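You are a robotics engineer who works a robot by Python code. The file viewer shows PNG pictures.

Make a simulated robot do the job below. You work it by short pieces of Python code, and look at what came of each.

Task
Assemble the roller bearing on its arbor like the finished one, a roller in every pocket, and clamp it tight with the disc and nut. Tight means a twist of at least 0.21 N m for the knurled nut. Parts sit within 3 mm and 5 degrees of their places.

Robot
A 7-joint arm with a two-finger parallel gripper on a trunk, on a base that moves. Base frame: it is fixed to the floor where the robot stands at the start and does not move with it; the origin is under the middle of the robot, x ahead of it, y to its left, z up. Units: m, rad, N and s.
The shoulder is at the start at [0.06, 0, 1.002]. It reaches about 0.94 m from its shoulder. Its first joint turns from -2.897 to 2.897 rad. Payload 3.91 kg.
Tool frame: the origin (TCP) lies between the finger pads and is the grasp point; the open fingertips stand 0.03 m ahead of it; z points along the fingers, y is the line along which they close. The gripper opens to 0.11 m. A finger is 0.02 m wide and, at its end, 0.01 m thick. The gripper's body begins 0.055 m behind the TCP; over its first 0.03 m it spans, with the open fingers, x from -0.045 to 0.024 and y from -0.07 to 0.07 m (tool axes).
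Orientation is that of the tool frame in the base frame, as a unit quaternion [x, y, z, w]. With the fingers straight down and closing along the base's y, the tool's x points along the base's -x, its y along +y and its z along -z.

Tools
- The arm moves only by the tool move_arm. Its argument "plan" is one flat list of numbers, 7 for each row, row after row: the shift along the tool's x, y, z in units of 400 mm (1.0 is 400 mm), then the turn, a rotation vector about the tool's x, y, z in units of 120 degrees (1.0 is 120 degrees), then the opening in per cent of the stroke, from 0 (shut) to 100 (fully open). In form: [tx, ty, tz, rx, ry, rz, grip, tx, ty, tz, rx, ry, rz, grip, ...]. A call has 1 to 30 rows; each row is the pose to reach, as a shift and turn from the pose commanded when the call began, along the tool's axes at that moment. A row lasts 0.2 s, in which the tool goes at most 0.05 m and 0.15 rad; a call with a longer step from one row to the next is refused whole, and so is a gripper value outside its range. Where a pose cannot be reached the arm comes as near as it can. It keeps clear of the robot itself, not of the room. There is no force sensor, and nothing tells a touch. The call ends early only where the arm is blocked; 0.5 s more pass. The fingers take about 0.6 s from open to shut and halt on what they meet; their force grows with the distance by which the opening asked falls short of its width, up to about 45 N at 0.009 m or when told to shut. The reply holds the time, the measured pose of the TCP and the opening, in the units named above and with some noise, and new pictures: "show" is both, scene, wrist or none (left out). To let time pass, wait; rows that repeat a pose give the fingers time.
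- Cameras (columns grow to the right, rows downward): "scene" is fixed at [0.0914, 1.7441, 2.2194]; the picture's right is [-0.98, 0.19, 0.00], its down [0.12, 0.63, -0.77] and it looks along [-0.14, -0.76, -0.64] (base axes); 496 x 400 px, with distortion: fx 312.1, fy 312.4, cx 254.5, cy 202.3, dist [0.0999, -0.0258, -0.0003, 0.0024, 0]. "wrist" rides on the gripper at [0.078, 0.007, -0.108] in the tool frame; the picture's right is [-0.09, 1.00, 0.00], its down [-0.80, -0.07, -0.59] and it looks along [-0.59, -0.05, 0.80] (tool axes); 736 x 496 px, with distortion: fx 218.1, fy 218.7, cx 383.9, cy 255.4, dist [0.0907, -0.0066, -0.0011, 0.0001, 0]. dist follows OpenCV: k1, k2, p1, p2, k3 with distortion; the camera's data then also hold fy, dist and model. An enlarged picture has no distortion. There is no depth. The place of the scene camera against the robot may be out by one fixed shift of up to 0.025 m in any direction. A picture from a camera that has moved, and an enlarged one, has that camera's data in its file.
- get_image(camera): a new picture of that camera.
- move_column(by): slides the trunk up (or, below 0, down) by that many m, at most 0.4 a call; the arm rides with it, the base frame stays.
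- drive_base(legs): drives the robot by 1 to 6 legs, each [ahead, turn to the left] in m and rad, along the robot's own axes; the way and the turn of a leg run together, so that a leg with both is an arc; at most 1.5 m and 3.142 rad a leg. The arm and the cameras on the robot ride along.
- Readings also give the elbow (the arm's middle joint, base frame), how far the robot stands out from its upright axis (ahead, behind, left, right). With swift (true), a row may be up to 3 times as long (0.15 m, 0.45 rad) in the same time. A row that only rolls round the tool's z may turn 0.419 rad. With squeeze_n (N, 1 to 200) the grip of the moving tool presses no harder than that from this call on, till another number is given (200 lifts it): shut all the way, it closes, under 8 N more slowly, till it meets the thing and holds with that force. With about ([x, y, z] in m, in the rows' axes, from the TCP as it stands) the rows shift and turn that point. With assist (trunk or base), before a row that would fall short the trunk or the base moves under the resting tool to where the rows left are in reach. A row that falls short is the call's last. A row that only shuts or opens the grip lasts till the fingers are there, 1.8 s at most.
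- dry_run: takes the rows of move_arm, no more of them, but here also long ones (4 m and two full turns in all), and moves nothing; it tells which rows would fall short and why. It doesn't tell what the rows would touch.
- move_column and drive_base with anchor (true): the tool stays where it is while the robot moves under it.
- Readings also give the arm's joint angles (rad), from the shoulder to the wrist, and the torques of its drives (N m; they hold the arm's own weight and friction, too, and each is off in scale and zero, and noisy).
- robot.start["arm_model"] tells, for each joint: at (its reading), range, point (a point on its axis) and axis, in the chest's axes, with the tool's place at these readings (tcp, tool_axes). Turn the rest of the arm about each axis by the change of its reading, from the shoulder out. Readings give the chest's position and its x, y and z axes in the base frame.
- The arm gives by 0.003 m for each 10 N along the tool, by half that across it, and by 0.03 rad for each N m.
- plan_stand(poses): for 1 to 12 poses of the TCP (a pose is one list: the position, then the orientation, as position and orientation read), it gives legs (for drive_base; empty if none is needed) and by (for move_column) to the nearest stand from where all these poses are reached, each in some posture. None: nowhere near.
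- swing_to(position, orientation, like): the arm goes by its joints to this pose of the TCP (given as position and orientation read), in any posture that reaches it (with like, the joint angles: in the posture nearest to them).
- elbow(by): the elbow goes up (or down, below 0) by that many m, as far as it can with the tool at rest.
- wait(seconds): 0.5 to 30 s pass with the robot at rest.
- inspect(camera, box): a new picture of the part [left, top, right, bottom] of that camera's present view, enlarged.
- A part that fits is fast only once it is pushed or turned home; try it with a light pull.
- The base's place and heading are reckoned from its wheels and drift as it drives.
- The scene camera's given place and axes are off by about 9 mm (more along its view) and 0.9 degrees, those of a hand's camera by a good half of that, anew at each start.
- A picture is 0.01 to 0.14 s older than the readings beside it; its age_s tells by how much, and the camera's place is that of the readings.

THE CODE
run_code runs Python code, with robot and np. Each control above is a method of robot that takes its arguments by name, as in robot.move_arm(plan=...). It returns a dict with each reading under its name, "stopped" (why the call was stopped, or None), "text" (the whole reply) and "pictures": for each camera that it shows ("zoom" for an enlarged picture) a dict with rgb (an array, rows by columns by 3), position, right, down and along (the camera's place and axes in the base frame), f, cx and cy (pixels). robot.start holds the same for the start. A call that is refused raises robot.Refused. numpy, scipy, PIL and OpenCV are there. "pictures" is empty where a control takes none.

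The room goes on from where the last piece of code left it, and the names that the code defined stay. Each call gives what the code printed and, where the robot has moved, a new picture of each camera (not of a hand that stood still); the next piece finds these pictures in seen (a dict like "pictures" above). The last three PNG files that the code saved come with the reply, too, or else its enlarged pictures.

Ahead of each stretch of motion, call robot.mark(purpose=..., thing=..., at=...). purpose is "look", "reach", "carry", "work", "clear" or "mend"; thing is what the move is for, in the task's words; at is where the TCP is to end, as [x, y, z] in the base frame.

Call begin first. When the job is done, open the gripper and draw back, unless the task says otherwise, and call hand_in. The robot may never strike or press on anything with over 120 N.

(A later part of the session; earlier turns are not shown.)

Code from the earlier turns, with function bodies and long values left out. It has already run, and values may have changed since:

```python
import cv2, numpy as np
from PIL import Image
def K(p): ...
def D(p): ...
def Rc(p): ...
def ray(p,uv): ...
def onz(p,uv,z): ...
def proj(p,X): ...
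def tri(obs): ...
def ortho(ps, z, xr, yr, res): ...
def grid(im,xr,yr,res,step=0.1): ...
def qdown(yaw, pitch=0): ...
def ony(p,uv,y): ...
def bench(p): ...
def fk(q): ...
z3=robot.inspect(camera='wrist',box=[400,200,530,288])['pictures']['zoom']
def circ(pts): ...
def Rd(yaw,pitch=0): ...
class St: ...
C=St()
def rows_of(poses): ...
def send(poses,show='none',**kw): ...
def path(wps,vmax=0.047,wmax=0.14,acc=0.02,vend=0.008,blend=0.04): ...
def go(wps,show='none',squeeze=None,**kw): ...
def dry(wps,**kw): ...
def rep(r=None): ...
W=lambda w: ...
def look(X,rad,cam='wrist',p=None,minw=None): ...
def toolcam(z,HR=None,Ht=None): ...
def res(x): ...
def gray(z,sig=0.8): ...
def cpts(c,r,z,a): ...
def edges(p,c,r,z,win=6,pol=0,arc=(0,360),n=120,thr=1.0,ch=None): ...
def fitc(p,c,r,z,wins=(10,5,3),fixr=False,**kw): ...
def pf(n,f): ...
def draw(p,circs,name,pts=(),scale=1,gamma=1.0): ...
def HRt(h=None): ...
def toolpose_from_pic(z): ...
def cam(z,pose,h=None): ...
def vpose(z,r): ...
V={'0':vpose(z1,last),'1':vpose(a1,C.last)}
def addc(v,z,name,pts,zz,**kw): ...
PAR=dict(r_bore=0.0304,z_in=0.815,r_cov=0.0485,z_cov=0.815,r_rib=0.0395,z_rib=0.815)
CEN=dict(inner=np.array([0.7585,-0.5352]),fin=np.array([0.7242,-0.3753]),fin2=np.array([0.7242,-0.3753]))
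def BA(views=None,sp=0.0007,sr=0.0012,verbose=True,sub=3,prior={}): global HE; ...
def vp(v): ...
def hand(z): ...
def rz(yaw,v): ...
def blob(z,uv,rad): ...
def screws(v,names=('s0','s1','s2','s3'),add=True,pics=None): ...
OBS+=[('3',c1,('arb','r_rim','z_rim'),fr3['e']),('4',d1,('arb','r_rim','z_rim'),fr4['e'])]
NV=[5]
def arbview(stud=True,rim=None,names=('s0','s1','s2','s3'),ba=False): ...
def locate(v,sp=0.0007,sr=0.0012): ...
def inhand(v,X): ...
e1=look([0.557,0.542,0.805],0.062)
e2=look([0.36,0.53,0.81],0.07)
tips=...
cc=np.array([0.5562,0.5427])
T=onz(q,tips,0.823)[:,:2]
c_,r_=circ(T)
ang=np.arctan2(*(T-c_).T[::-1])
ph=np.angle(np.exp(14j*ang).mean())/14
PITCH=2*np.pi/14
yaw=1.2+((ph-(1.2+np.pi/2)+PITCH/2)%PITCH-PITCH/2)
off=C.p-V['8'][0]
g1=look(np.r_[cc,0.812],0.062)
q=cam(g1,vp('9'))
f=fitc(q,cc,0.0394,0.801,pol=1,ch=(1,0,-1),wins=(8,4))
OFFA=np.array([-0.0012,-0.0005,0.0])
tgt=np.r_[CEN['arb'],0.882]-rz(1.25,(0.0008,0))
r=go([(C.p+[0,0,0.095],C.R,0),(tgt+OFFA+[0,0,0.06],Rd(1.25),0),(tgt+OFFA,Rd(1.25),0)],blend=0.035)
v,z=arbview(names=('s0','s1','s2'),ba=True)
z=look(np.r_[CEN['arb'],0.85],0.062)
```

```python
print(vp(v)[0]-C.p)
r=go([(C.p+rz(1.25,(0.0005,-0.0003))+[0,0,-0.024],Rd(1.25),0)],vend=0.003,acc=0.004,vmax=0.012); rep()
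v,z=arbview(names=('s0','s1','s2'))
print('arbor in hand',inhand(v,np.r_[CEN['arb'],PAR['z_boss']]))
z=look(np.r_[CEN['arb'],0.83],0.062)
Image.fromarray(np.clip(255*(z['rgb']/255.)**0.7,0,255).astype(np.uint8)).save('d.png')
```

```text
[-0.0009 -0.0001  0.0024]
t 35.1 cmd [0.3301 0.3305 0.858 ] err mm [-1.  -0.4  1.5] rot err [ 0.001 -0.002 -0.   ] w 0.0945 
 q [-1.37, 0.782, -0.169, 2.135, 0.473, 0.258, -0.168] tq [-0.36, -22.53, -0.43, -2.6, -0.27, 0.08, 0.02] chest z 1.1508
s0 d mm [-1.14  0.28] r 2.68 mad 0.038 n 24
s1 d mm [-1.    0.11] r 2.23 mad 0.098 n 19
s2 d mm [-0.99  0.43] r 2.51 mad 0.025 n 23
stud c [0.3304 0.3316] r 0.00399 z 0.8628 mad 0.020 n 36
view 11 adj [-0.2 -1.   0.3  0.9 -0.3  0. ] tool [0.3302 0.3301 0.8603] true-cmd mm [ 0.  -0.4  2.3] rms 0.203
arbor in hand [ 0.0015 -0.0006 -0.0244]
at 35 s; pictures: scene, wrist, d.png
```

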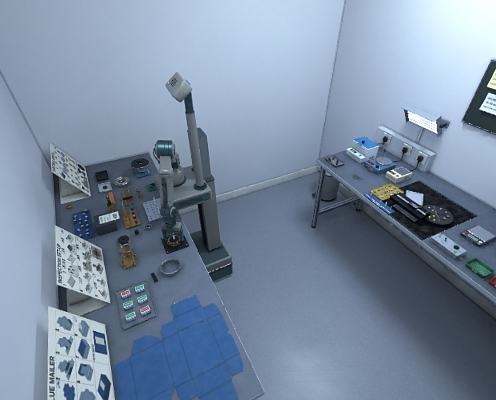

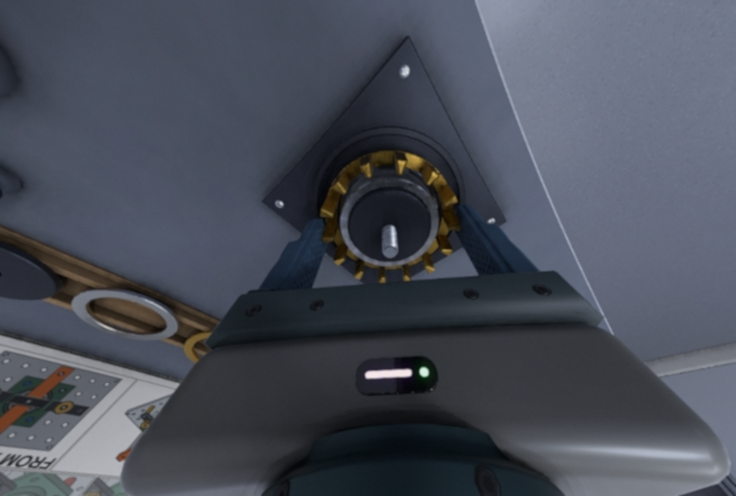

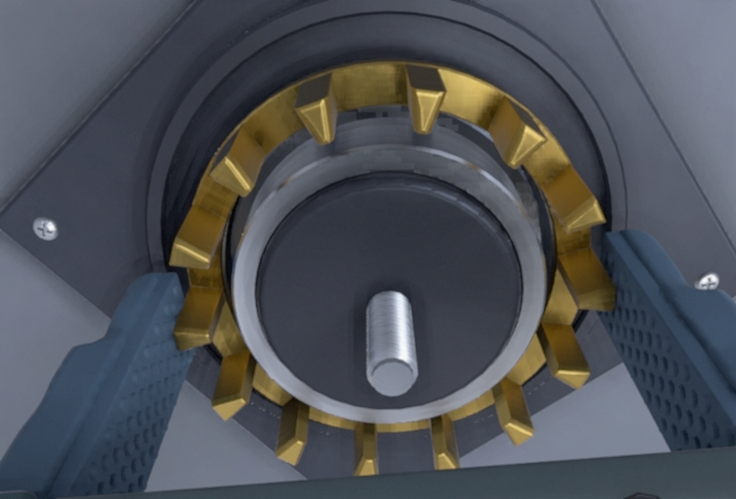

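```python
robot.mark(purpose='carry',thing='cage',at=[0.331,0.330,0.85])
r=go([(C.p+rz(1.25,(0.0003,-0.0003))+[0,0,-0.0112],Rd(1.25),0)],vend=0.002,acc=0.002,vmax=0.005); rep()
v,z=arbview(names=('s0','s2'))
print('arbor in hand',inhand(v,np.r_[CEN['arb'],PAR['z_boss']]))
z=look(np.r_[CEN['arb'],0.825],0.062)
fh=fitc(hand(z),(0.0008,0),0.0476,-0.0394,pol=-1,ch=(1,0,-1),wins=(6,3),arc=(120,240)); pf('held',fh)
Image.fromarray(np.clip(255*(z['rgb']/255.)**0.7,0,255).astype(np.uint8)).save('d.png')
```

```text
t 36.1 cmd [0.3305 0.3307 0.8468] err mm [-1.9  1.2  2.9] rot err [ 0.006 -0.001  0.004] w 0.0942 
 q [-1.349, 0.808, -0.148, 2.126, 0.478, 0.234, -0.176] tq [-0.91, -18.66, 0.85, -1.17, -0.17, 0.25, -0.03] chest z 1.1509
s0 d mm [-0.82  0.98] r 2.68 mad 0.048 n 24
s2 d mm [-0.91  0.92] r 2.52 mad 0.039 n 22
stud c [0.3305 0.3324] r 0.00399 z 0.8628 mad 0.009 n 35
view 12 adj [-0.  -0.5  0.2  0.8 -0.9 -0.2] tool [0.3313 0.331  0.8496] true-cmd mm [0.8 0.3 2.8] rms 0.116
arbor in hand [ 0.0003  0.0002 -0.0137]
held c [ 0.001  -0.0003] r 0.04808 z -0.0394 mad 0.059 n 120
at 36 s; pictures: scene, wrist, d.png
```

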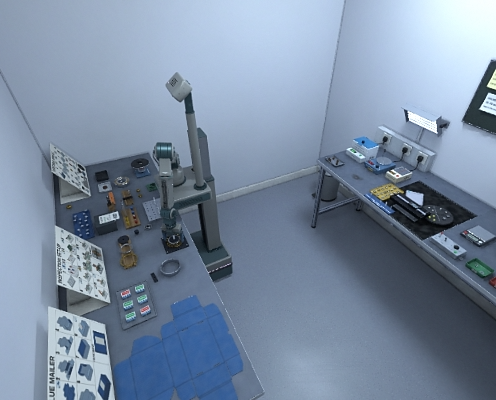

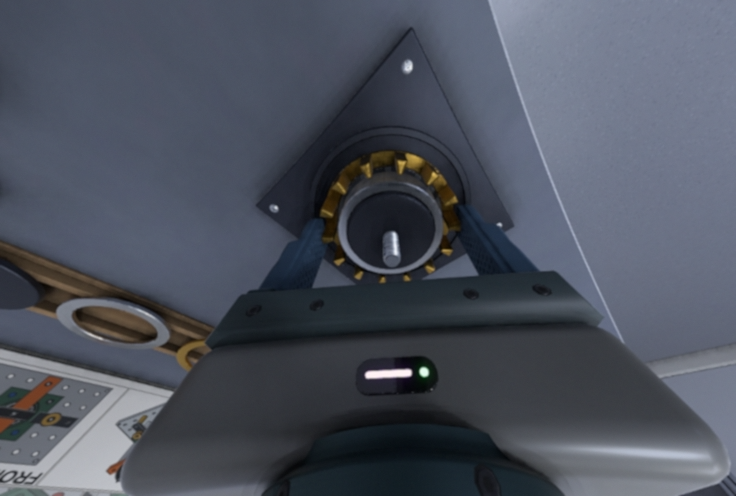

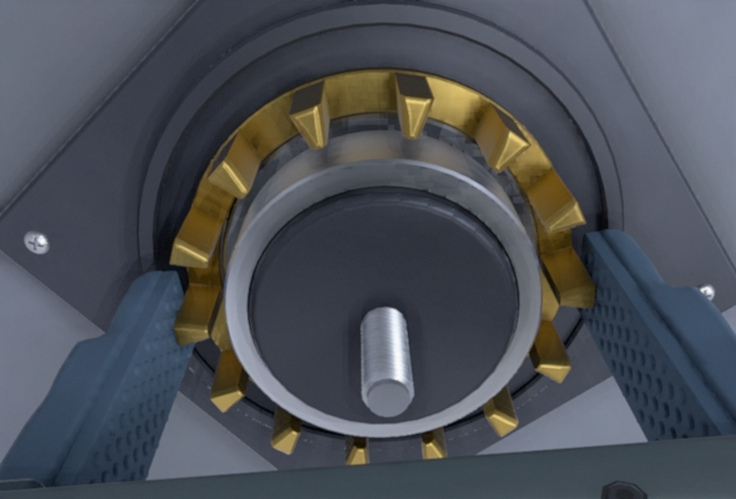

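```python
robot.mark(purpose='clear',thing='cage',at=[0.331,0.331,0.91])
r=send([(C.p+[0,0,0.0005],C.R,100),(C.p+[0,0,0.0005],C.R,100)]); print(r['width'])
robot.mark(purpose='reach',thing='outer ring',at=[0.349,0.536,0.848])
r=go([(C.p+[0,0,0.075],Rd(1.25),100),([0.349,0.534,0.925],Rd(1.25),W(0.064)),([0.349,0.534,0.89],Rd(1.25),W(0.064))],blend=0.04); rep()
h1=look([0.349,0.5365,0.815],0.068); V['13']=vpose(h1,C.last); NV[0]=14
q=cam(h1,vp('13'))
draw(q,[((0.3487,0.5366),0.0519,0.824),((0.3487,0.5366),0.055,0.7985)],'d.png',scale=2,gamma=0.8)
```

```text
0.1098
t 39.2 cmd [0.349 0.534 0.89 ] err mm [-2.   0.5  2.1] rot err [-0.004 -0.001  0.004] w 0.0817 
 q [-1.396, 1.042, -0.311, 1.346, 0.37, 0.815, 0.017] tq [-0.86, -29.88, -1.85, -4.83, -0.21, 0.01, 0.03] chest z 1.1511
at 40 s; pictures: scene, wrist, d.png
```

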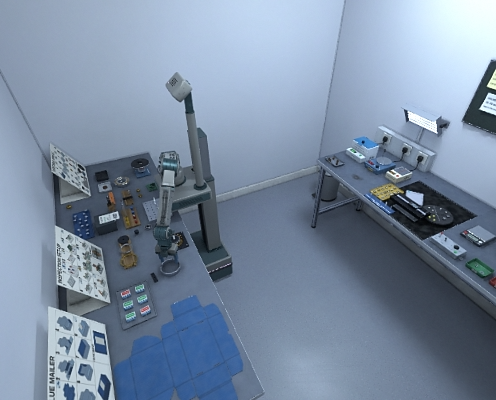

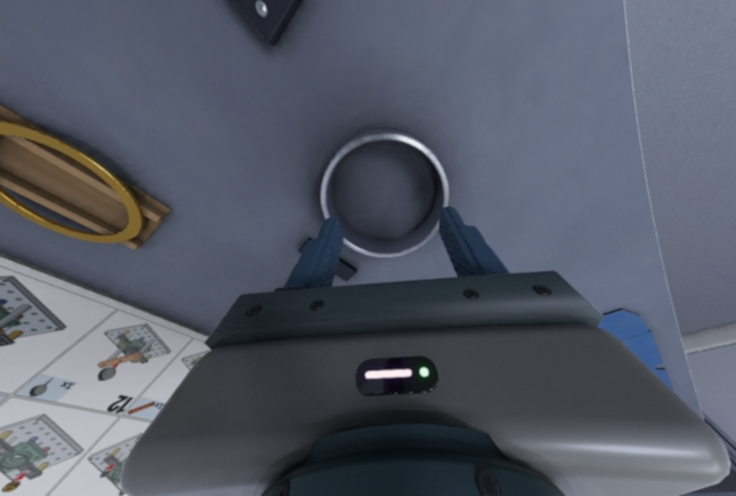

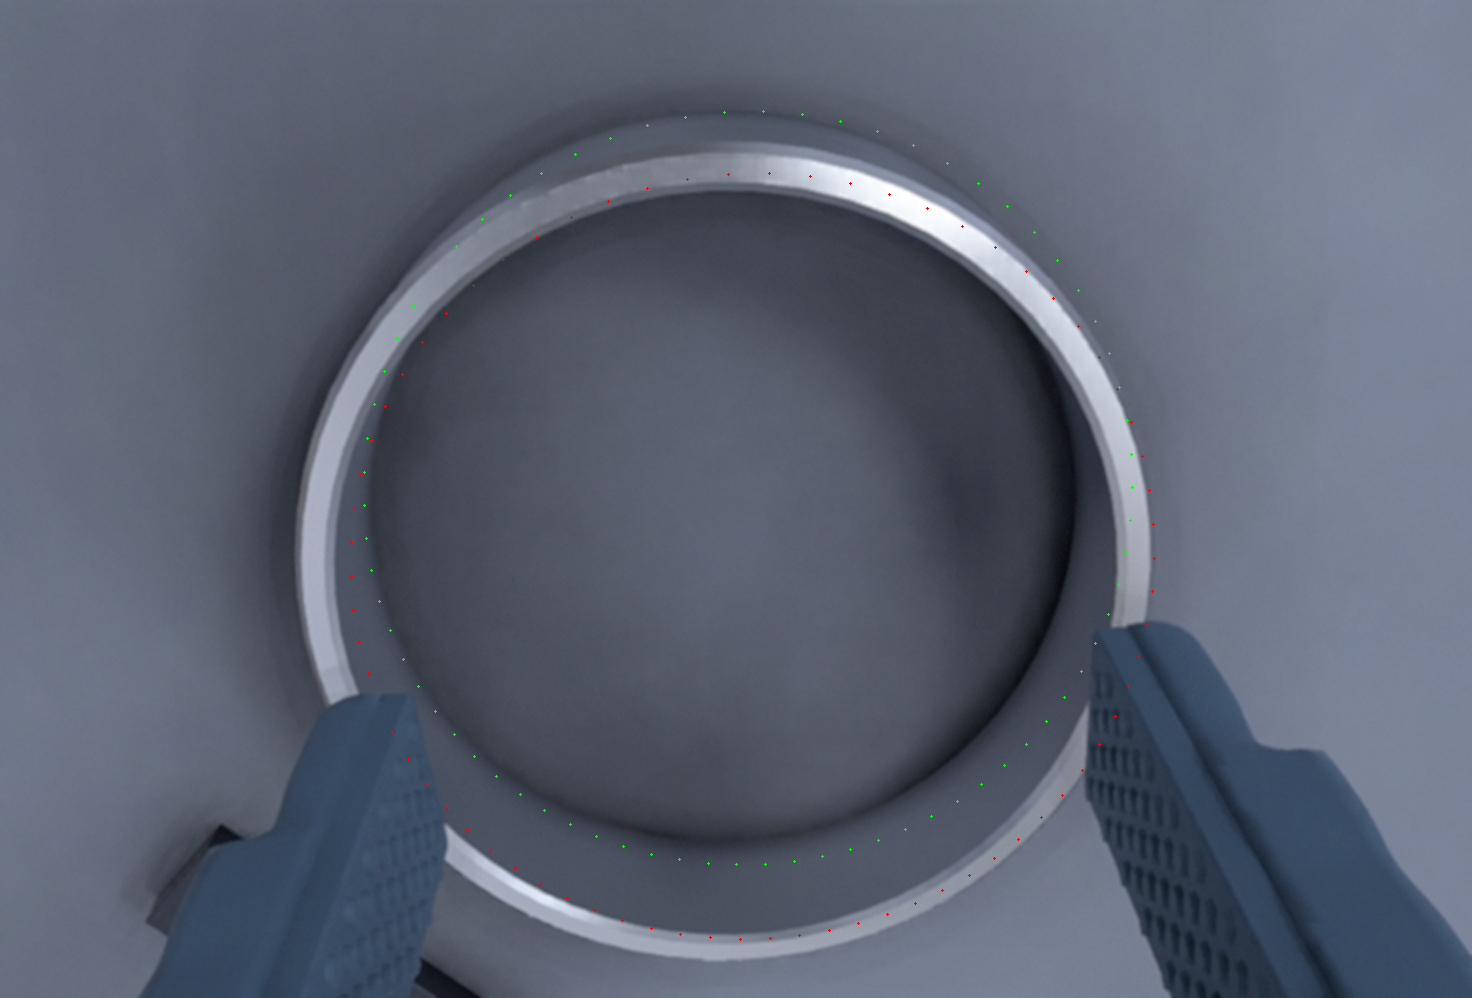

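```python
h1=look([0.352,0.5355,0.815],0.068); print(h1['position'],C.last['position']); V['13']=vpose(h1,C.last)
q=cam(h1,vp('13'))
c,r=circ(onz(cam(h1,vp('13')),proj(q,cpts((0.3527,0.5355),0.0515,0.827,np.linspace(0,6,10))),0.827))
fa=fitc(q,(0.3527,0.5355),0.0512,0.827,pol=1,wins=(8,4,3),thr=3); pf('top in',fa)
fb=fitc(q,fa['c'],0.0541,0.827,pol=-1,wins=(4,3),thr=3); pf('top out',fb)
q8=cam(e2,vp('8'))
ga=fitc(q8,(0.3517,0.5355),0.0511,0.827,pol=1,wins=(5,3),thr=5); gb=fitc(q8,(0.3516,0.5355),0.054,0.827,pol=-1,wins=(5,3),thr=5)
CEN['out']=fa['c'];PAR.update(r_oi=0.0511,r_oo=0.054,z_o=0.827)
OBS+=[('13',h1,('out','r_oi','z_o'),fa['e']),('13',h1,('out','r_oo','z_o'),fb['e']),('8',e2,('out','r_oi','z_o'),ga['e']),('8',e2,('out','r_oo','z_o'),gb['e'])]
q=cam(e1,vp('8')); f=fitc(q,cc,0.0394,0.801,pol=1,ch=(1,0,-1),wins=(8,4)); OBS.append(('8',e1,('cage','r_ci','z_ci'),f['e']))
q=cam(g1,vp('9')); f=fitc(q,cc,0.0394,0.801,pol=1,ch=(1,0,-1),wins=(8,4)); OBS.append(('9',g1,('cage','r_ci','z_ci'),f['e']))
CEN['cage']=cc;PAR.update(r_ci=0.0394,z_ci=0.801)
screws('13',('s1','s3'))
BA()
draw(cam(h1,vp('13')),[(CEN['out'],0.05,PAR['z_o']-0.001),(CEN['out'],0.055,PAR['z_o']-0.001),(CEN['out'],0.05,0.7995),(CEN['out'],0.055,0.7995)],'d.png',scale=2,gamma=0.8)
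```

```text
[0.3184 0.4632 1.0008] [0.347, 0.5345, 0.8921]
top in c [0.3514 0.5339] r 0.05021 z 0.8270 mad 0.092 n 90
top out c [0.3516 0.5342] r 0.05441 z 0.8270 mad 0.084 n 69
cost 154.7 n 1095 HE mrad/mm [-10.3   4.1   7.2  -1.2  -5.2  -4.4] +- [1.1 1.7 1.6 0.6 0.2 1. ] fing [0.0096 0.0003] [-0.2 -0.1  0.1 -0.1  0.2  0.1 -0.2  0.1]
{'r_bore': (29.98, 0.1), 'r_boss': (28.01, 0.17), 'r_ci': (38.66, 0.69), 'r_cov': (47.46, 0.11), 'r_oi': (50.73, 0.25), 'r_oo': (54.31, 0.27), 'r_rib': (38.62, 0.09), 'r_rim': (56.21, 0.33), 'r_scr': (2.56, 0.02), 'r_stud': (4.0, 0.04), 'z_boss': (835.96, 1.4), 'z_ci': (804.8, 3.33), 'z_cov': (826.09, 1.28), 'z_in': (821.09, 1.33), 'z_o': (826.48, 1.37), 'z_rib': (826.23, 1.27), 'z_rim': (810.53, 1.51), 'z_scr': (808.82, 1.46), 'z_stud': (862.78, 1.27)}
{'arb': [331.0, 331.5], 'cage': [556.1, 541.1], 'fin': [725.0, -383.1], 'fin2': [724.9, -383.0], 'inner': [758.2, -539.0], 'out': [351.7, 535.0], 's0': [405.5, 290.5], 's1': [256.3, 373.0], 's2': [289.9, 257.0]}
{'0': [-0.2, 0.1, 0.1, -0.0, 0.0, 0.0], '1': [-0.1, 0.2, -0.1, 0.1, -0.3, -0.4], '10': [0.2, 0.2, 0.6, -0.2, 0.3, -0.1], '11': [-0.2, -0.6, 0.4, 0.7, -0.2, 0.1], '12': [-0.0, -0.3, 0.1, 0.6, -0.8, -0.2], '13': [0.1, 0.0, 0.0, 0.0, 0.7, 0.3], '2': [-0.0, -0.1, 0.0, -0.0, 0.3, 0.3], '3': [0.7, 0.2, -0.3, -0.4, 1.0, 0.2], '4': [0.0, 0.2, 0.3, 0.1, -0.0, -0.4], '5': [-0.2, 0.2, -0.7, 0.3, -0.1, 0.3], '6': [-0.3, -0.3, 0.1, -0.5, -0.2, 0.0], '7': [0.3, 0.9, -0.6, -0.6, -0.1, 0.2], '8': [-0.2, -0.2, 0.4, 0.2, -0.3, -0.3], '9': [-0.1, 0.0, 0.0, -0.2, -0.3, -0.0]}
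at 40 s; pictures: d.png
```

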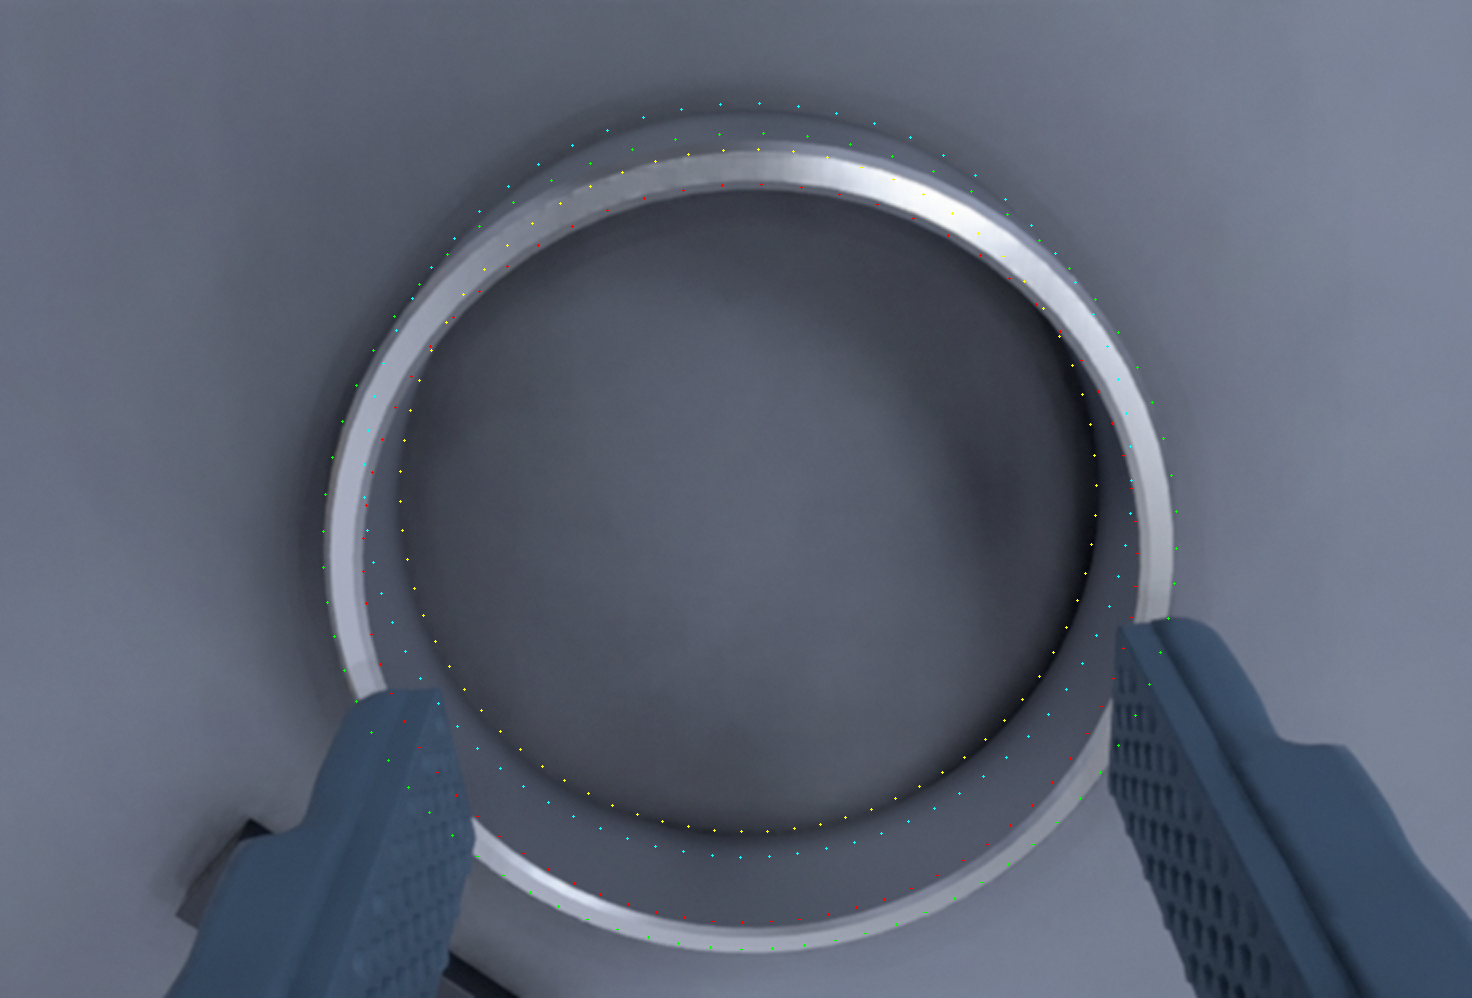

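```python
OBS[:]=[o for o in OBS if o[2][0] not in('out','cage')]
off=C.p-vp('13')[0]; print(off)
co=np.array([0.3518,0.5354]); tgt=np.r_[co,0.8265-0.008+0.03]
robot.mark(purpose='reach',thing='outer ring',at=list(tgt))
r=go([(tgt+off+[0,0,0.02],Rd(1.25),W(0.066)),(tgt+off,Rd(1.25),W(0.066))],blend=0.01); rep()
h2=look(np.r_[co,0.82],0.068); V['14']=vpose(h2,C.last); NV[0]=15
q=cam(h2,vp('14')); print(V['14'][0])
fb=fitc(q,co,0.0511,0.8265,pol=1,wins=(6,3,2),thr=2); pf('top in',fb); print(inhand('14',np.r_[fb['c'],0.8265]))
```

```text
[ 0.0007 -0.0013 -0.0026]
t 41.4 cmd [0.3525 0.5341 0.8459] err mm [-0.8 -0.6  1.9] rot err [-0.005 -0.004  0.004] w 0.065 
 q [-1.388, 1.124, -0.307, 1.321, 0.405, 0.761, -0.009] tq [-0.2, -29.48, -1.58, -5.06, -0.17, 0.03, 0.07] chest z 1.1512
[0.3523 0.5335 0.848 ]
top in c [0.3512 0.5347] r 0.05092 z 0.8265 mad 0.045 n 82
[ 0.0008  0.0014 -0.0215]
at 41 s; pictures: scene, wrist, 171_zoom.png
```

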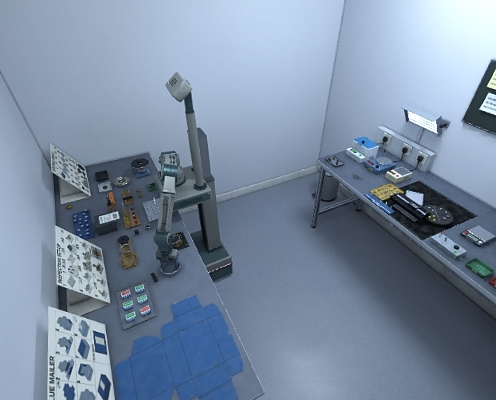

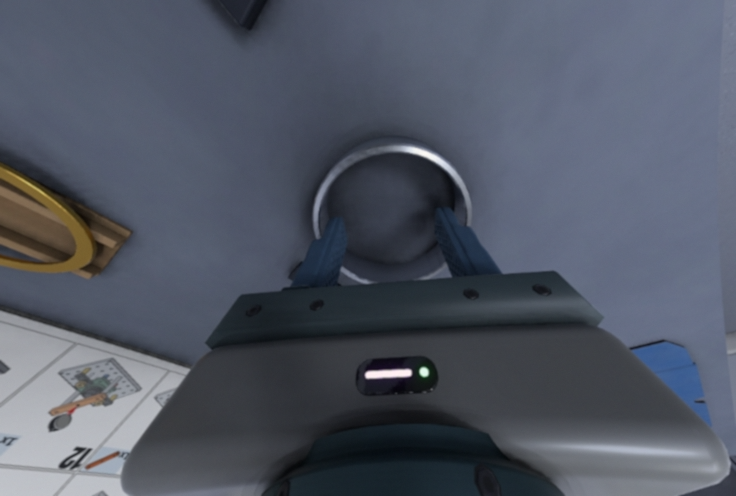

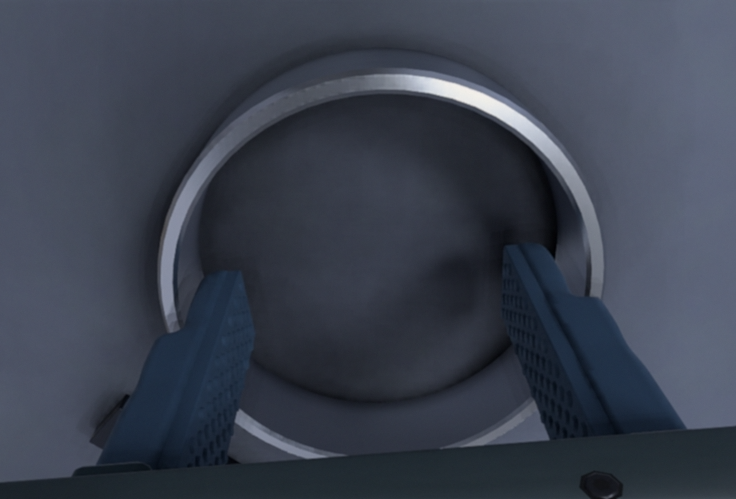

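```python
r=send([(C.p,C.R,W(0.095))],squeeze_n=40); print(r['width'],r['time_s'])
h3=look(np.r_[co,0.82],0.068)
fb=fitc(hand(h3),(0,0),0.0511,-0.0215,pol=1,wins=(8,3,2),thr=2); pf('in hand',fb)
if 0.07<r['width']<0.086:
    robot.mark(purpose='carry',thing='outer ring',at=[0.331,0.331,0.864])
    r=go([(C.p+[0,0,0.02],C.R,C.g)],vend=0.004,acc=0.006); rep()
    h4=look(np.r_[co,0.84],0.068)
    fb=fitc(hand(h4),(0,0),0.0511,-0.0215,pol=1,wins=(8,3,2),thr=2); pf('in hand',fb)
```

```text
0.0826 46.5
in hand c [-0.0003 -0.0001] r 0.05012 z -0.0215 mad 0.097 n 73
t 49.0 cmd [0.3525 0.5341 0.8659] err mm [-0.7  1.   1.3] rot err [-0.005 -0.004  0.004] w 0.0826 
 q [-1.391, 1.087, -0.312, 1.335, 0.394, 0.782, -0.003] tq [-0.73, -31.99, -2.5, -5.69, -0.19, 0.08, 0.03] chest z 1.1512
in hand c [-0.0003 -0.0001] r 0.05011 z -0.0215 mad 0.104 n 71
at 50 s; pictures: scene, wrist, 175_zoom.png, 178_zoom.png
```

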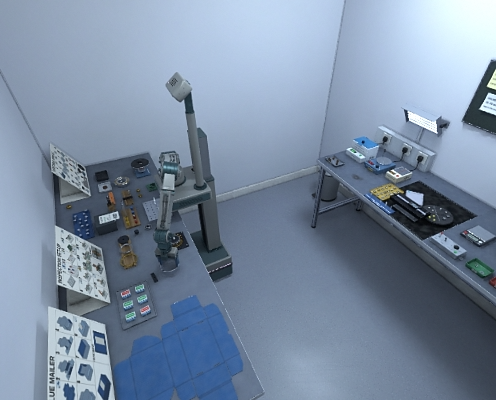

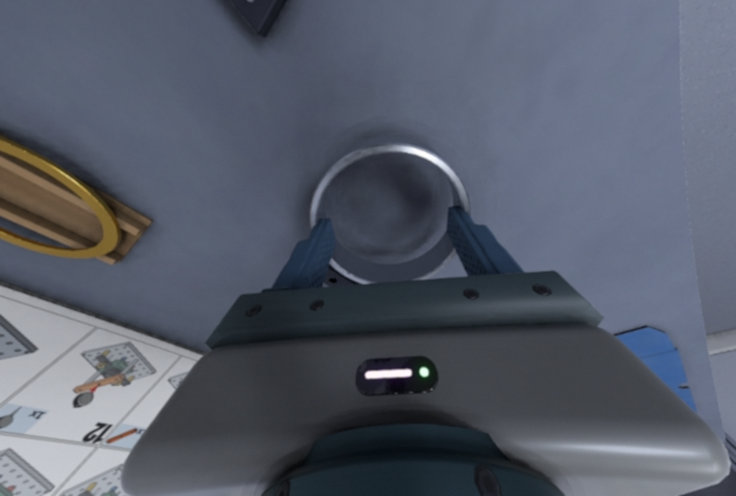

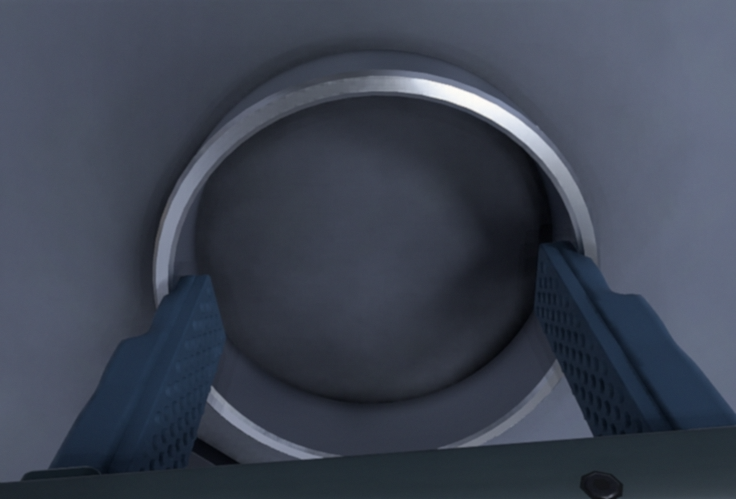

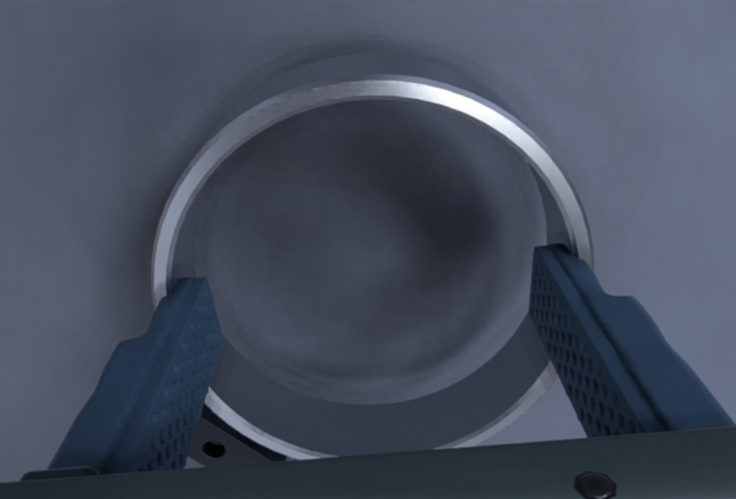

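```python
tgt=np.r_[CEN['arb'],0.889]; OFFA=np.array([-0.0003,0.0,-0.0015])
r=go([(C.p+[0,0,0.068],C.R,C.g),(tgt+OFFA+[0,0,0.045],Rd(1.25),C.g),(tgt+OFFA,Rd(1.25),C.g)],blend=0.025,vmax=0.035,acc=0.012); rep()
v,z=arbview(names=('s0','s2'))
print('arbor in hand',inhand(v,np.r_[CEN['arb'],PAR['z_boss']]))
z=look(np.r_[CEN['arb'],0.855],0.07)
for r0,pol in((0.051,1),(0.054,-1)): fb=fitc(hand(z),(0,0),r0,-0.0215,pol=pol,wins=(2,2),thr=1.5); pf('in hand',fb)
draw(hand(z),[((0,0),0.051,-0.0215),((0,0),0.054,-0.0215),((0,0),0.05,-0.0485),((0,0),0.055,-0.0485)],'d.png',scale=2,gamma=0.7)
```

```text
t 55.0 cmd [0.3307 0.3315 0.8875] err mm [-1.4  0.6 -0. ] rot err [-0.005 -0.004  0.004] w 0.0826 
 q [-1.405, 0.714, -0.213, 2.143, 0.436, 0.328, -0.131] tq [-0.66, -23.2, -0.22, -3.11, -0.11, 0.05, 0.02] chest z 1.151
s0 d mm [0.22 0.03] r 2.66 mad 0.037 n 24
s2 d mm [0.74 0.1 ] r 2.50 mad 0.023 n 24
stud c [0.3316 0.3312] r 0.00397 z 0.8628 mad 0.025 n 37
view 15 adj [-0.1 -0.  -0.3 -0.6 -0.1  0.6] tool [0.3308 0.3322 0.8889] true-cmd mm [0.1 0.7 1.4] rms 0.126
arbor in hand [-0.0003 -0.0003 -0.053 ]
in hand c [ 0.0008 -0.0001] r 0.05107 z -0.0215 mad 0.040 n 75
in hand c [ 0.0001 -0.0001] r 0.05439 z -0.0215 mad 0.047 n 69
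at 59 s; pictures: scene, wrist, d.png
```

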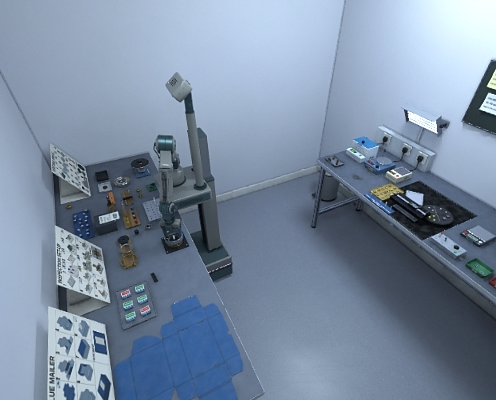

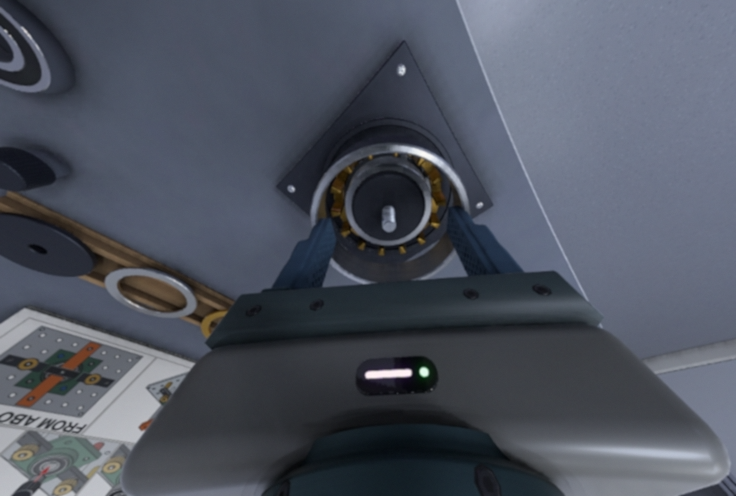

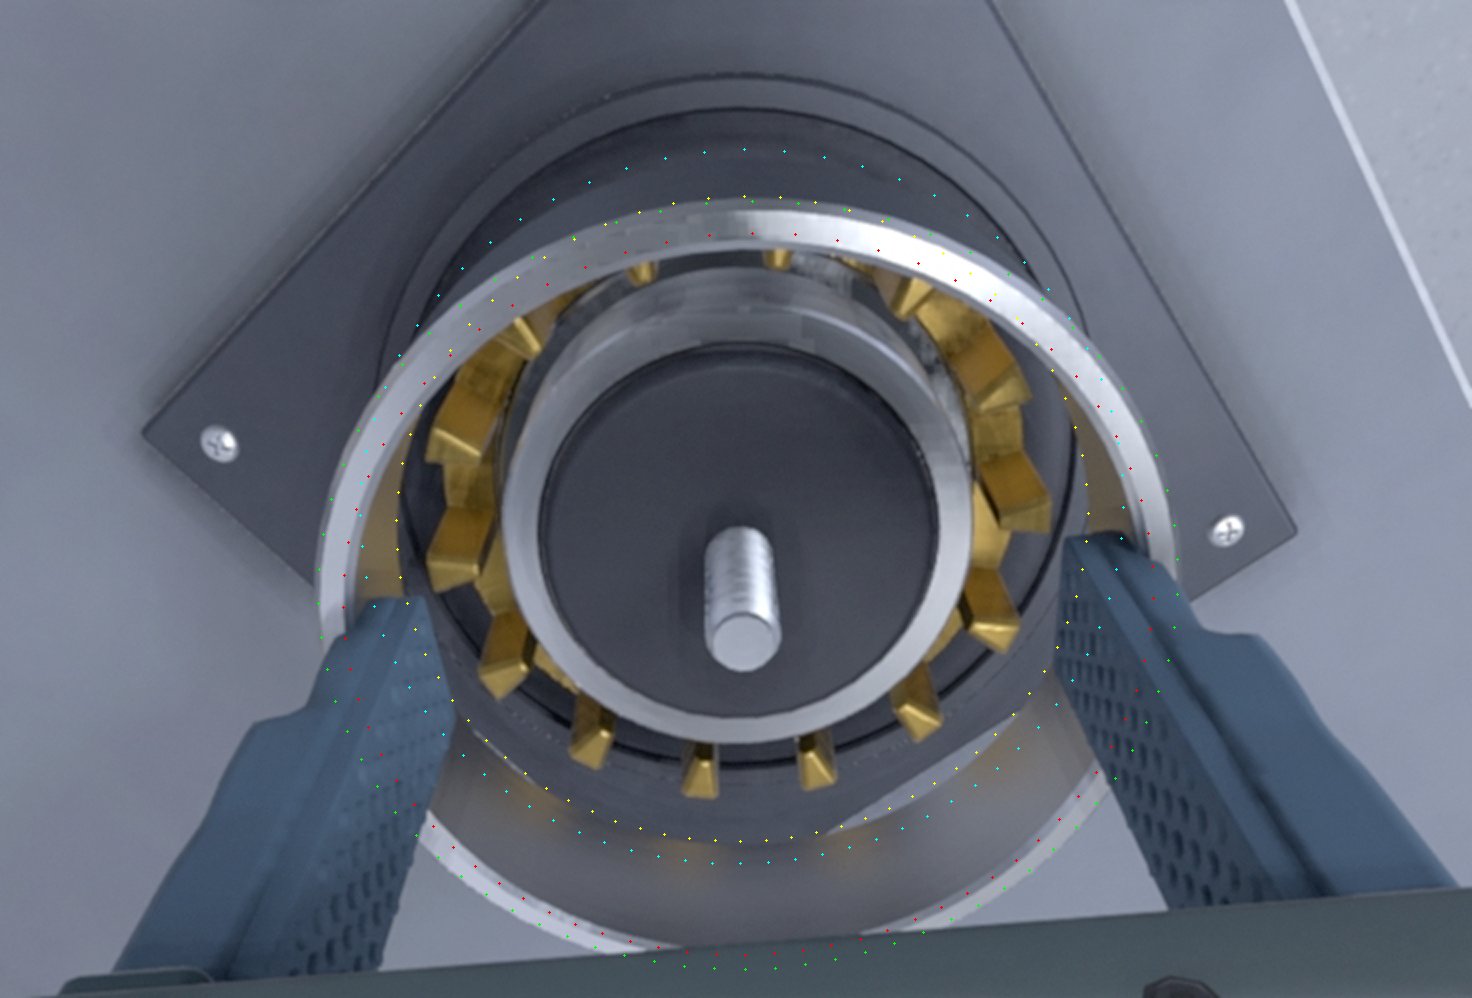

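```python
r=go([(C.p+rz(1.25,(-0.0007,-0.0001))+[0,0,-0.0243],Rd(1.25),C.g)],vend=0.003,acc=0.004,vmax=0.01); rep()
v,z=arbview(names=('s0','s2'))
print('arbor in hand',inhand(v,np.r_[CEN['arb'],PAR['z_boss']]))
z=look(np.r_[CEN['arb'],0.83],0.07)
for r0,pol in((0.051,1),(0.054,-1)): fb=fitc(hand(z),(0.0005,0),r0,-0.0215,pol=pol,wins=(2,2),thr=1.5); pf('in hand',fb)
Image.fromarray(np.clip(255*(z['rgb']/255.)**0.7,0,255).astype(np.uint8)).save('d.png')
```

```text
t 62.7 cmd [0.3306 0.3308 0.8632] err mm [-1.4  1.   0.5] rot err [-0.003  0.     0.003] w 0.0826 
 q [-1.367, 0.773, -0.169, 2.131, 0.45, 0.272, -0.147] tq [-0.58, -21.28, 0.85, -2.38, -0.01, 0.11, -0.02] chest z 1.1511
s0 d mm [ 0.17 -0.33] r 2.68 mad 0.034 n 24
s2 d mm [ 0.2  -0.39] r 2.50 mad 0.034 n 24
stud c [0.3312 0.3311] r 0.00399 z 0.8628 mad 0.024 n 34
view 16 adj [ 0.1  0.1 -0.1 -0.2  0.4 -0. ] tool [0.3309 0.332  0.8645] true-cmd mm [0.3 1.2 1.3] rms 0.111
arbor in hand [-0.0004 -0.0003 -0.0286]
in hand c [ 0.0007 -0.0001] r 0.05106 z -0.0215 mad 0.034 n 85
in hand c [ 0.0007 -0.0001] r 0.05387 z -0.0215 mad 0.023 n 70
at 67 s; pictures: scene, wrist, d.png
```

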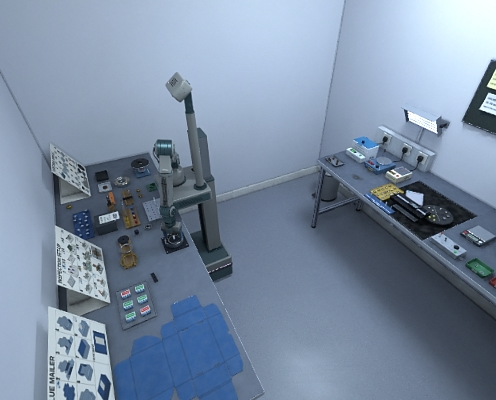

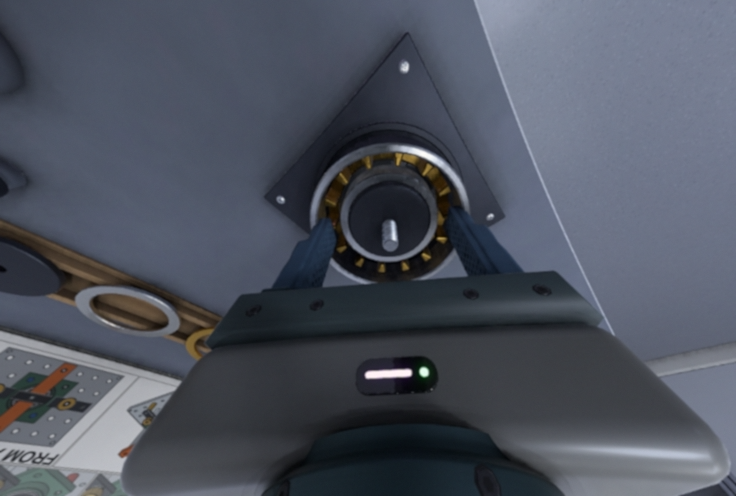

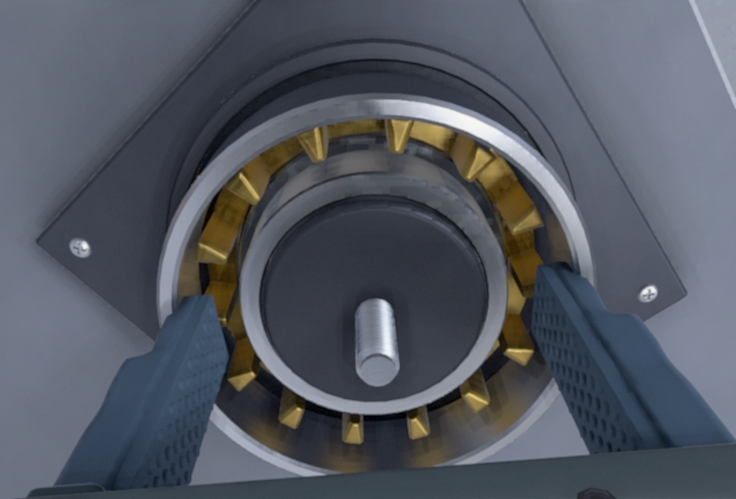

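```python
pp=C.p+rz(1.25,(-0.001,-0.0001))+[0,0,0.0003]
r=send([(pp,C.R,C.g),(pp,C.R,C.g),(pp,C.R,W(0.076))]); rep()
v,z=arbview(names=('s0','s1','s2'))
print('arbor in hand',inhand(v,np.r_[CEN['arb'],PAR['z_boss']]))
z=look(np.r_[CEN['arb'],0.83],0.07); q=cam(z,vp(v))
for r0,pol in((0.051,1),(0.054,-1)): fb=fitc(q,CEN['arb'],r0,0.8365,pol=pol,wins=(3,2,2),thr=1.5); pf('outer',fb)
draw(q,[(CEN['arb'],0.051,0.8365),(CEN['arb'],0.054,0.8365),(CEN['arb'],0.055,0.8105)],'d.png',scale=2,gamma=0.7)
```

```text
t 69.9 cmd [0.3304 0.3298 0.8635] err mm [0.7 0.2 2. ] rot err [-0.003  0.     0.003] w 0.0756 
 q [-1.363, 0.768, -0.166, 2.138, 0.45, 0.269, -0.15] tq [-1.23, -21.4, -0.41, -2.55, -0.16, 0.07, 0.04] chest z 1.151
s0 d mm [ 0.54 -0.14] r 2.70 mad 0.046 n 24
s1 d mm [ 0.49 -0.12] r 2.54 mad 0.062 n 24
s2 d mm [ 0.34 -0.19] r 2.51 mad 0.033 n 23
stud c [0.3313 0.3314] r 0.00400 z 0.8628 mad 0.007 n 34
view 17 adj [ 0.3  1.1  0.5 -0.4  0.2 -0.1] tool [0.3312 0.33   0.8654] true-cmd mm [0.8 0.2 1.9] rms 0.117
arbor in hand [ 0.0014  0.0006 -0.0295]
outer c [0.3311 0.3312] r 0.05108 z 0.8365 mad 0.002 n 98
outer c [0.3311 0.3313] r 0.05396 z 0.8365 mad 0.052 n 88
at 70 s; pictures: scene, wrist, d.png
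```

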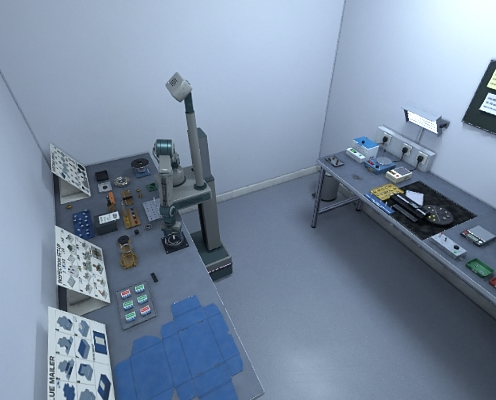

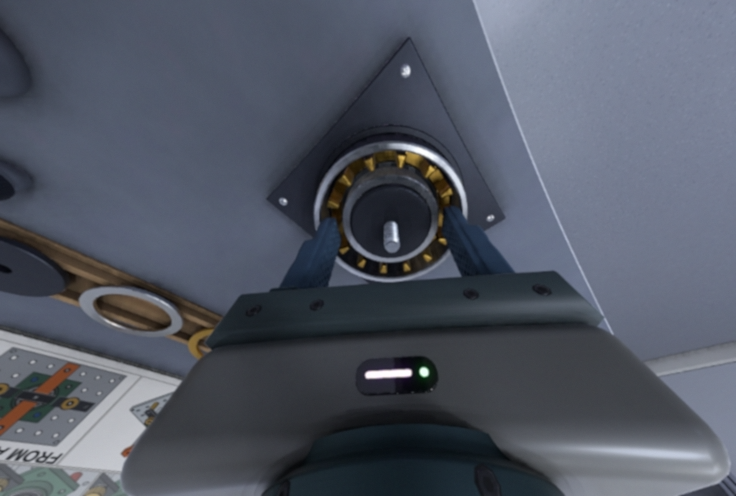

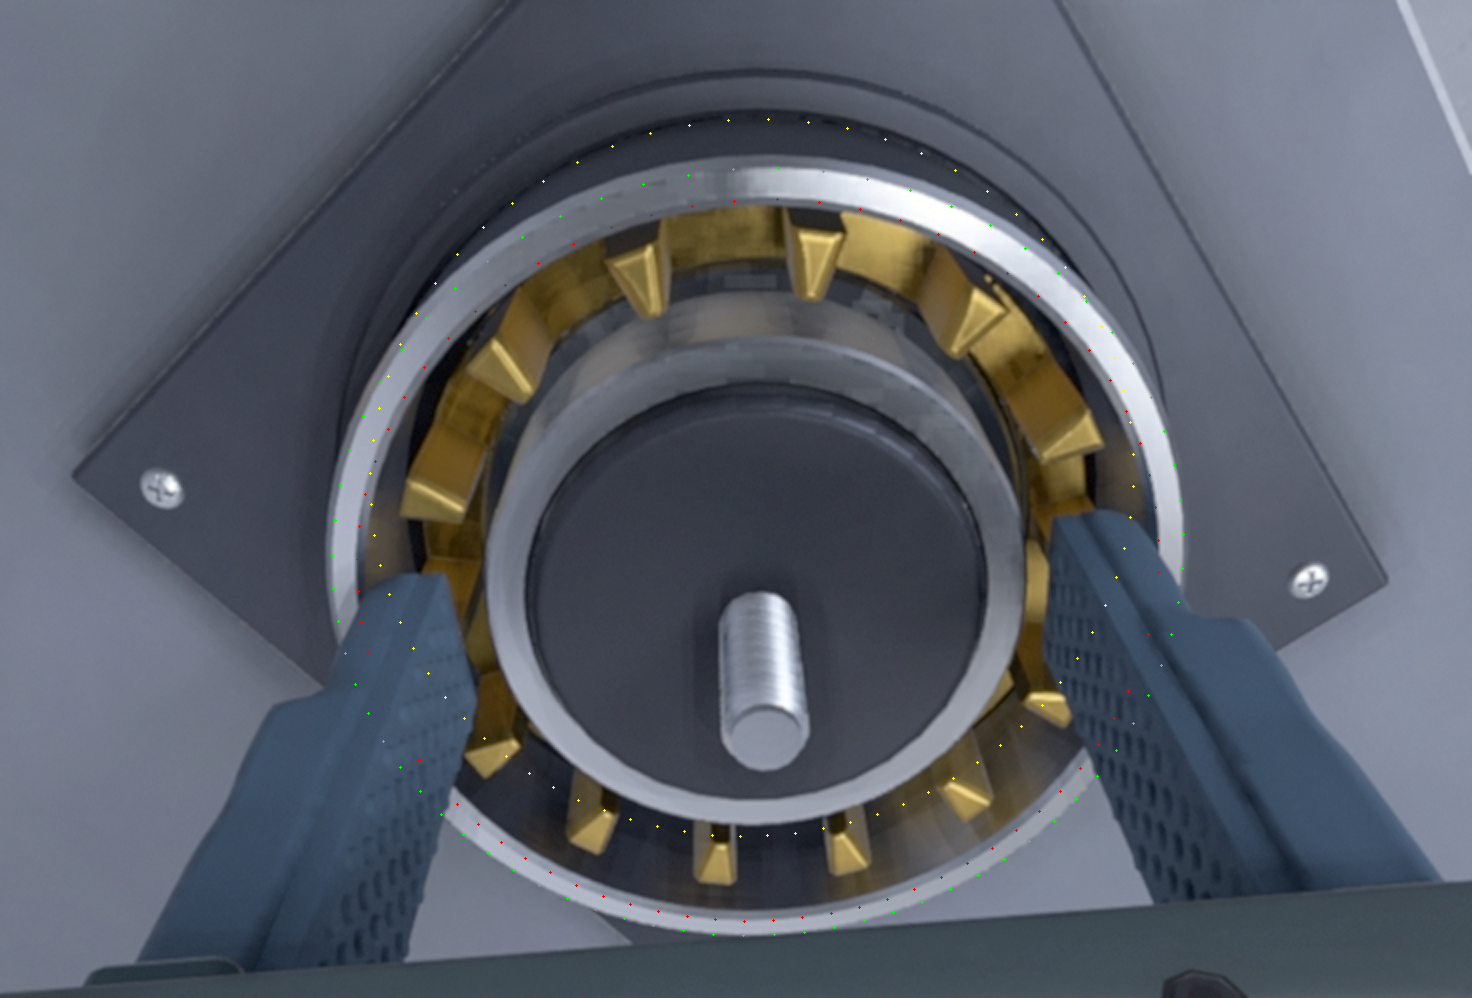

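```python
zpock=z; vpock=v
tp=(np.array([(640,280),(817,258),(970,312),(1068,440),(500,370),(435,502),(492,757),(592,830),(715,865),(848,854),(966,798),(1048,708)])+0.5)/2-0.5
for zz in (0.831,0.8335,0.836):
    T=onz(q,tp,zz)[:,:2]; c_,r_=circ(T); ang=np.arctan2(*(T-c_).T[::-1]); ph=np.angle(np.exp(14j*ang).mean())/14; print(zz,c_,r_,ph,np.abs(np.exp(14j*ang).mean()))
q0=cam(z3,vp('0'))
print(onz(q0,[(86,391),(138,404),(211,384),(282,389),(369,377),(462,378),(225,433),(352,415)],0.821))
robot.mark(purpose='clear',thing='outer ring',at=[0.331,0.331,0.95])
wp=[(C.p+[0,0,0.09],Rd(1.25),W(0.06)),([0.62,0.17,0.975],Rd(0.8),W(0.03)),([0.905,0.0,0.975],Rd(0.29),W(0.03)),([0.915,-0.005,0.92],Rd(0.29),W(0.03))]
print(dry(wp,blend=[0.05,0.1,0.04]))
```

```text
0.831 [0.3308 0.3319] 0.044410030632886906 0.13469000741696865 0.9899180654137801
0.8335 [0.3304 0.3307] 0.043654007263238585 0.13469000741696874 0.9899180654137849
0.836 [0.33   0.3294] 0.042897983893585935 0.13469000741696865 0.9899180654137788
[[ 0.9177 -0.0731  0.821 ]
 [ 0.9212 -0.0416  0.821 ]
 [ 0.8994 -0.0061  0.821 ]
 [ 0.8952  0.0342  0.821 ]
 [ 0.8777  0.0786  0.821 ]
 [ 0.8683  0.1299  0.821 ]
 [ 0.9325  0.0141  0.821 ]
 [ 0.9056  0.0805  0.821 ]]
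20 rows
every row is in reach
at 70 s; pictures: scene, wrist
```

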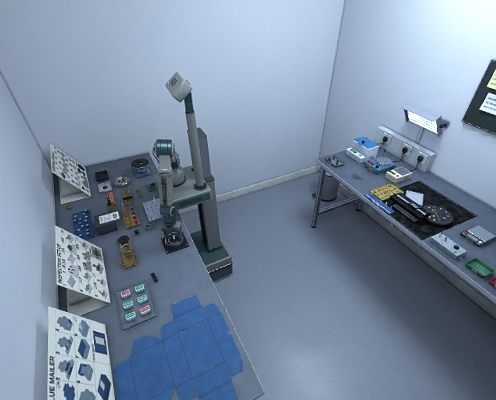

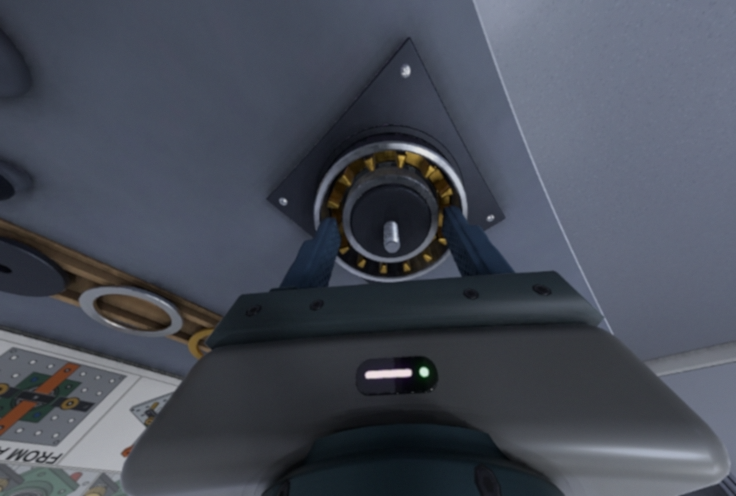

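```python
robot.mark(purpose='reach',thing='roller',at=[0.9325,0.014,0.845])
wp=[(C.p+[0,0,0.10],Rd(1.25),W(0.07)),([0.62,0.19,0.975],Rd(0.8),W(0.03)),([0.9325,0.014,0.975],Rd(0.29),W(0.026)),([0.9325,0.014,0.905],Rd(0.29),W(0.026))]
r=go(wp,blend=[0.045,0.1,0.04]); rep()
k1=look([0.92,-0.025,0.815],0.065); k2=look([0.915,0.06,0.815],0.06); k3=look([0.885,0.135,0.815],0.06); V['18']=vpose(k1,C.last); NV[0]=19
```

```text
t 74.4 cmd [0.9325 0.014  0.905 ] err mm [ 0.4 -1.4 -0.6] rot err [-0.005  0.003  0.001] w 0.0267 
 q [-0.145, 1.101, -0.531, 1.265, 0.593, 0.932, -0.494] tq [-1.16, -30.71, -3.82, -4.52, -0.06, -0.03, -0.01] chest z 1.1518
at 74 s; pictures: scene, wrist, 212_zoom.png, 214_zoom.png, 216_zoom.png
```

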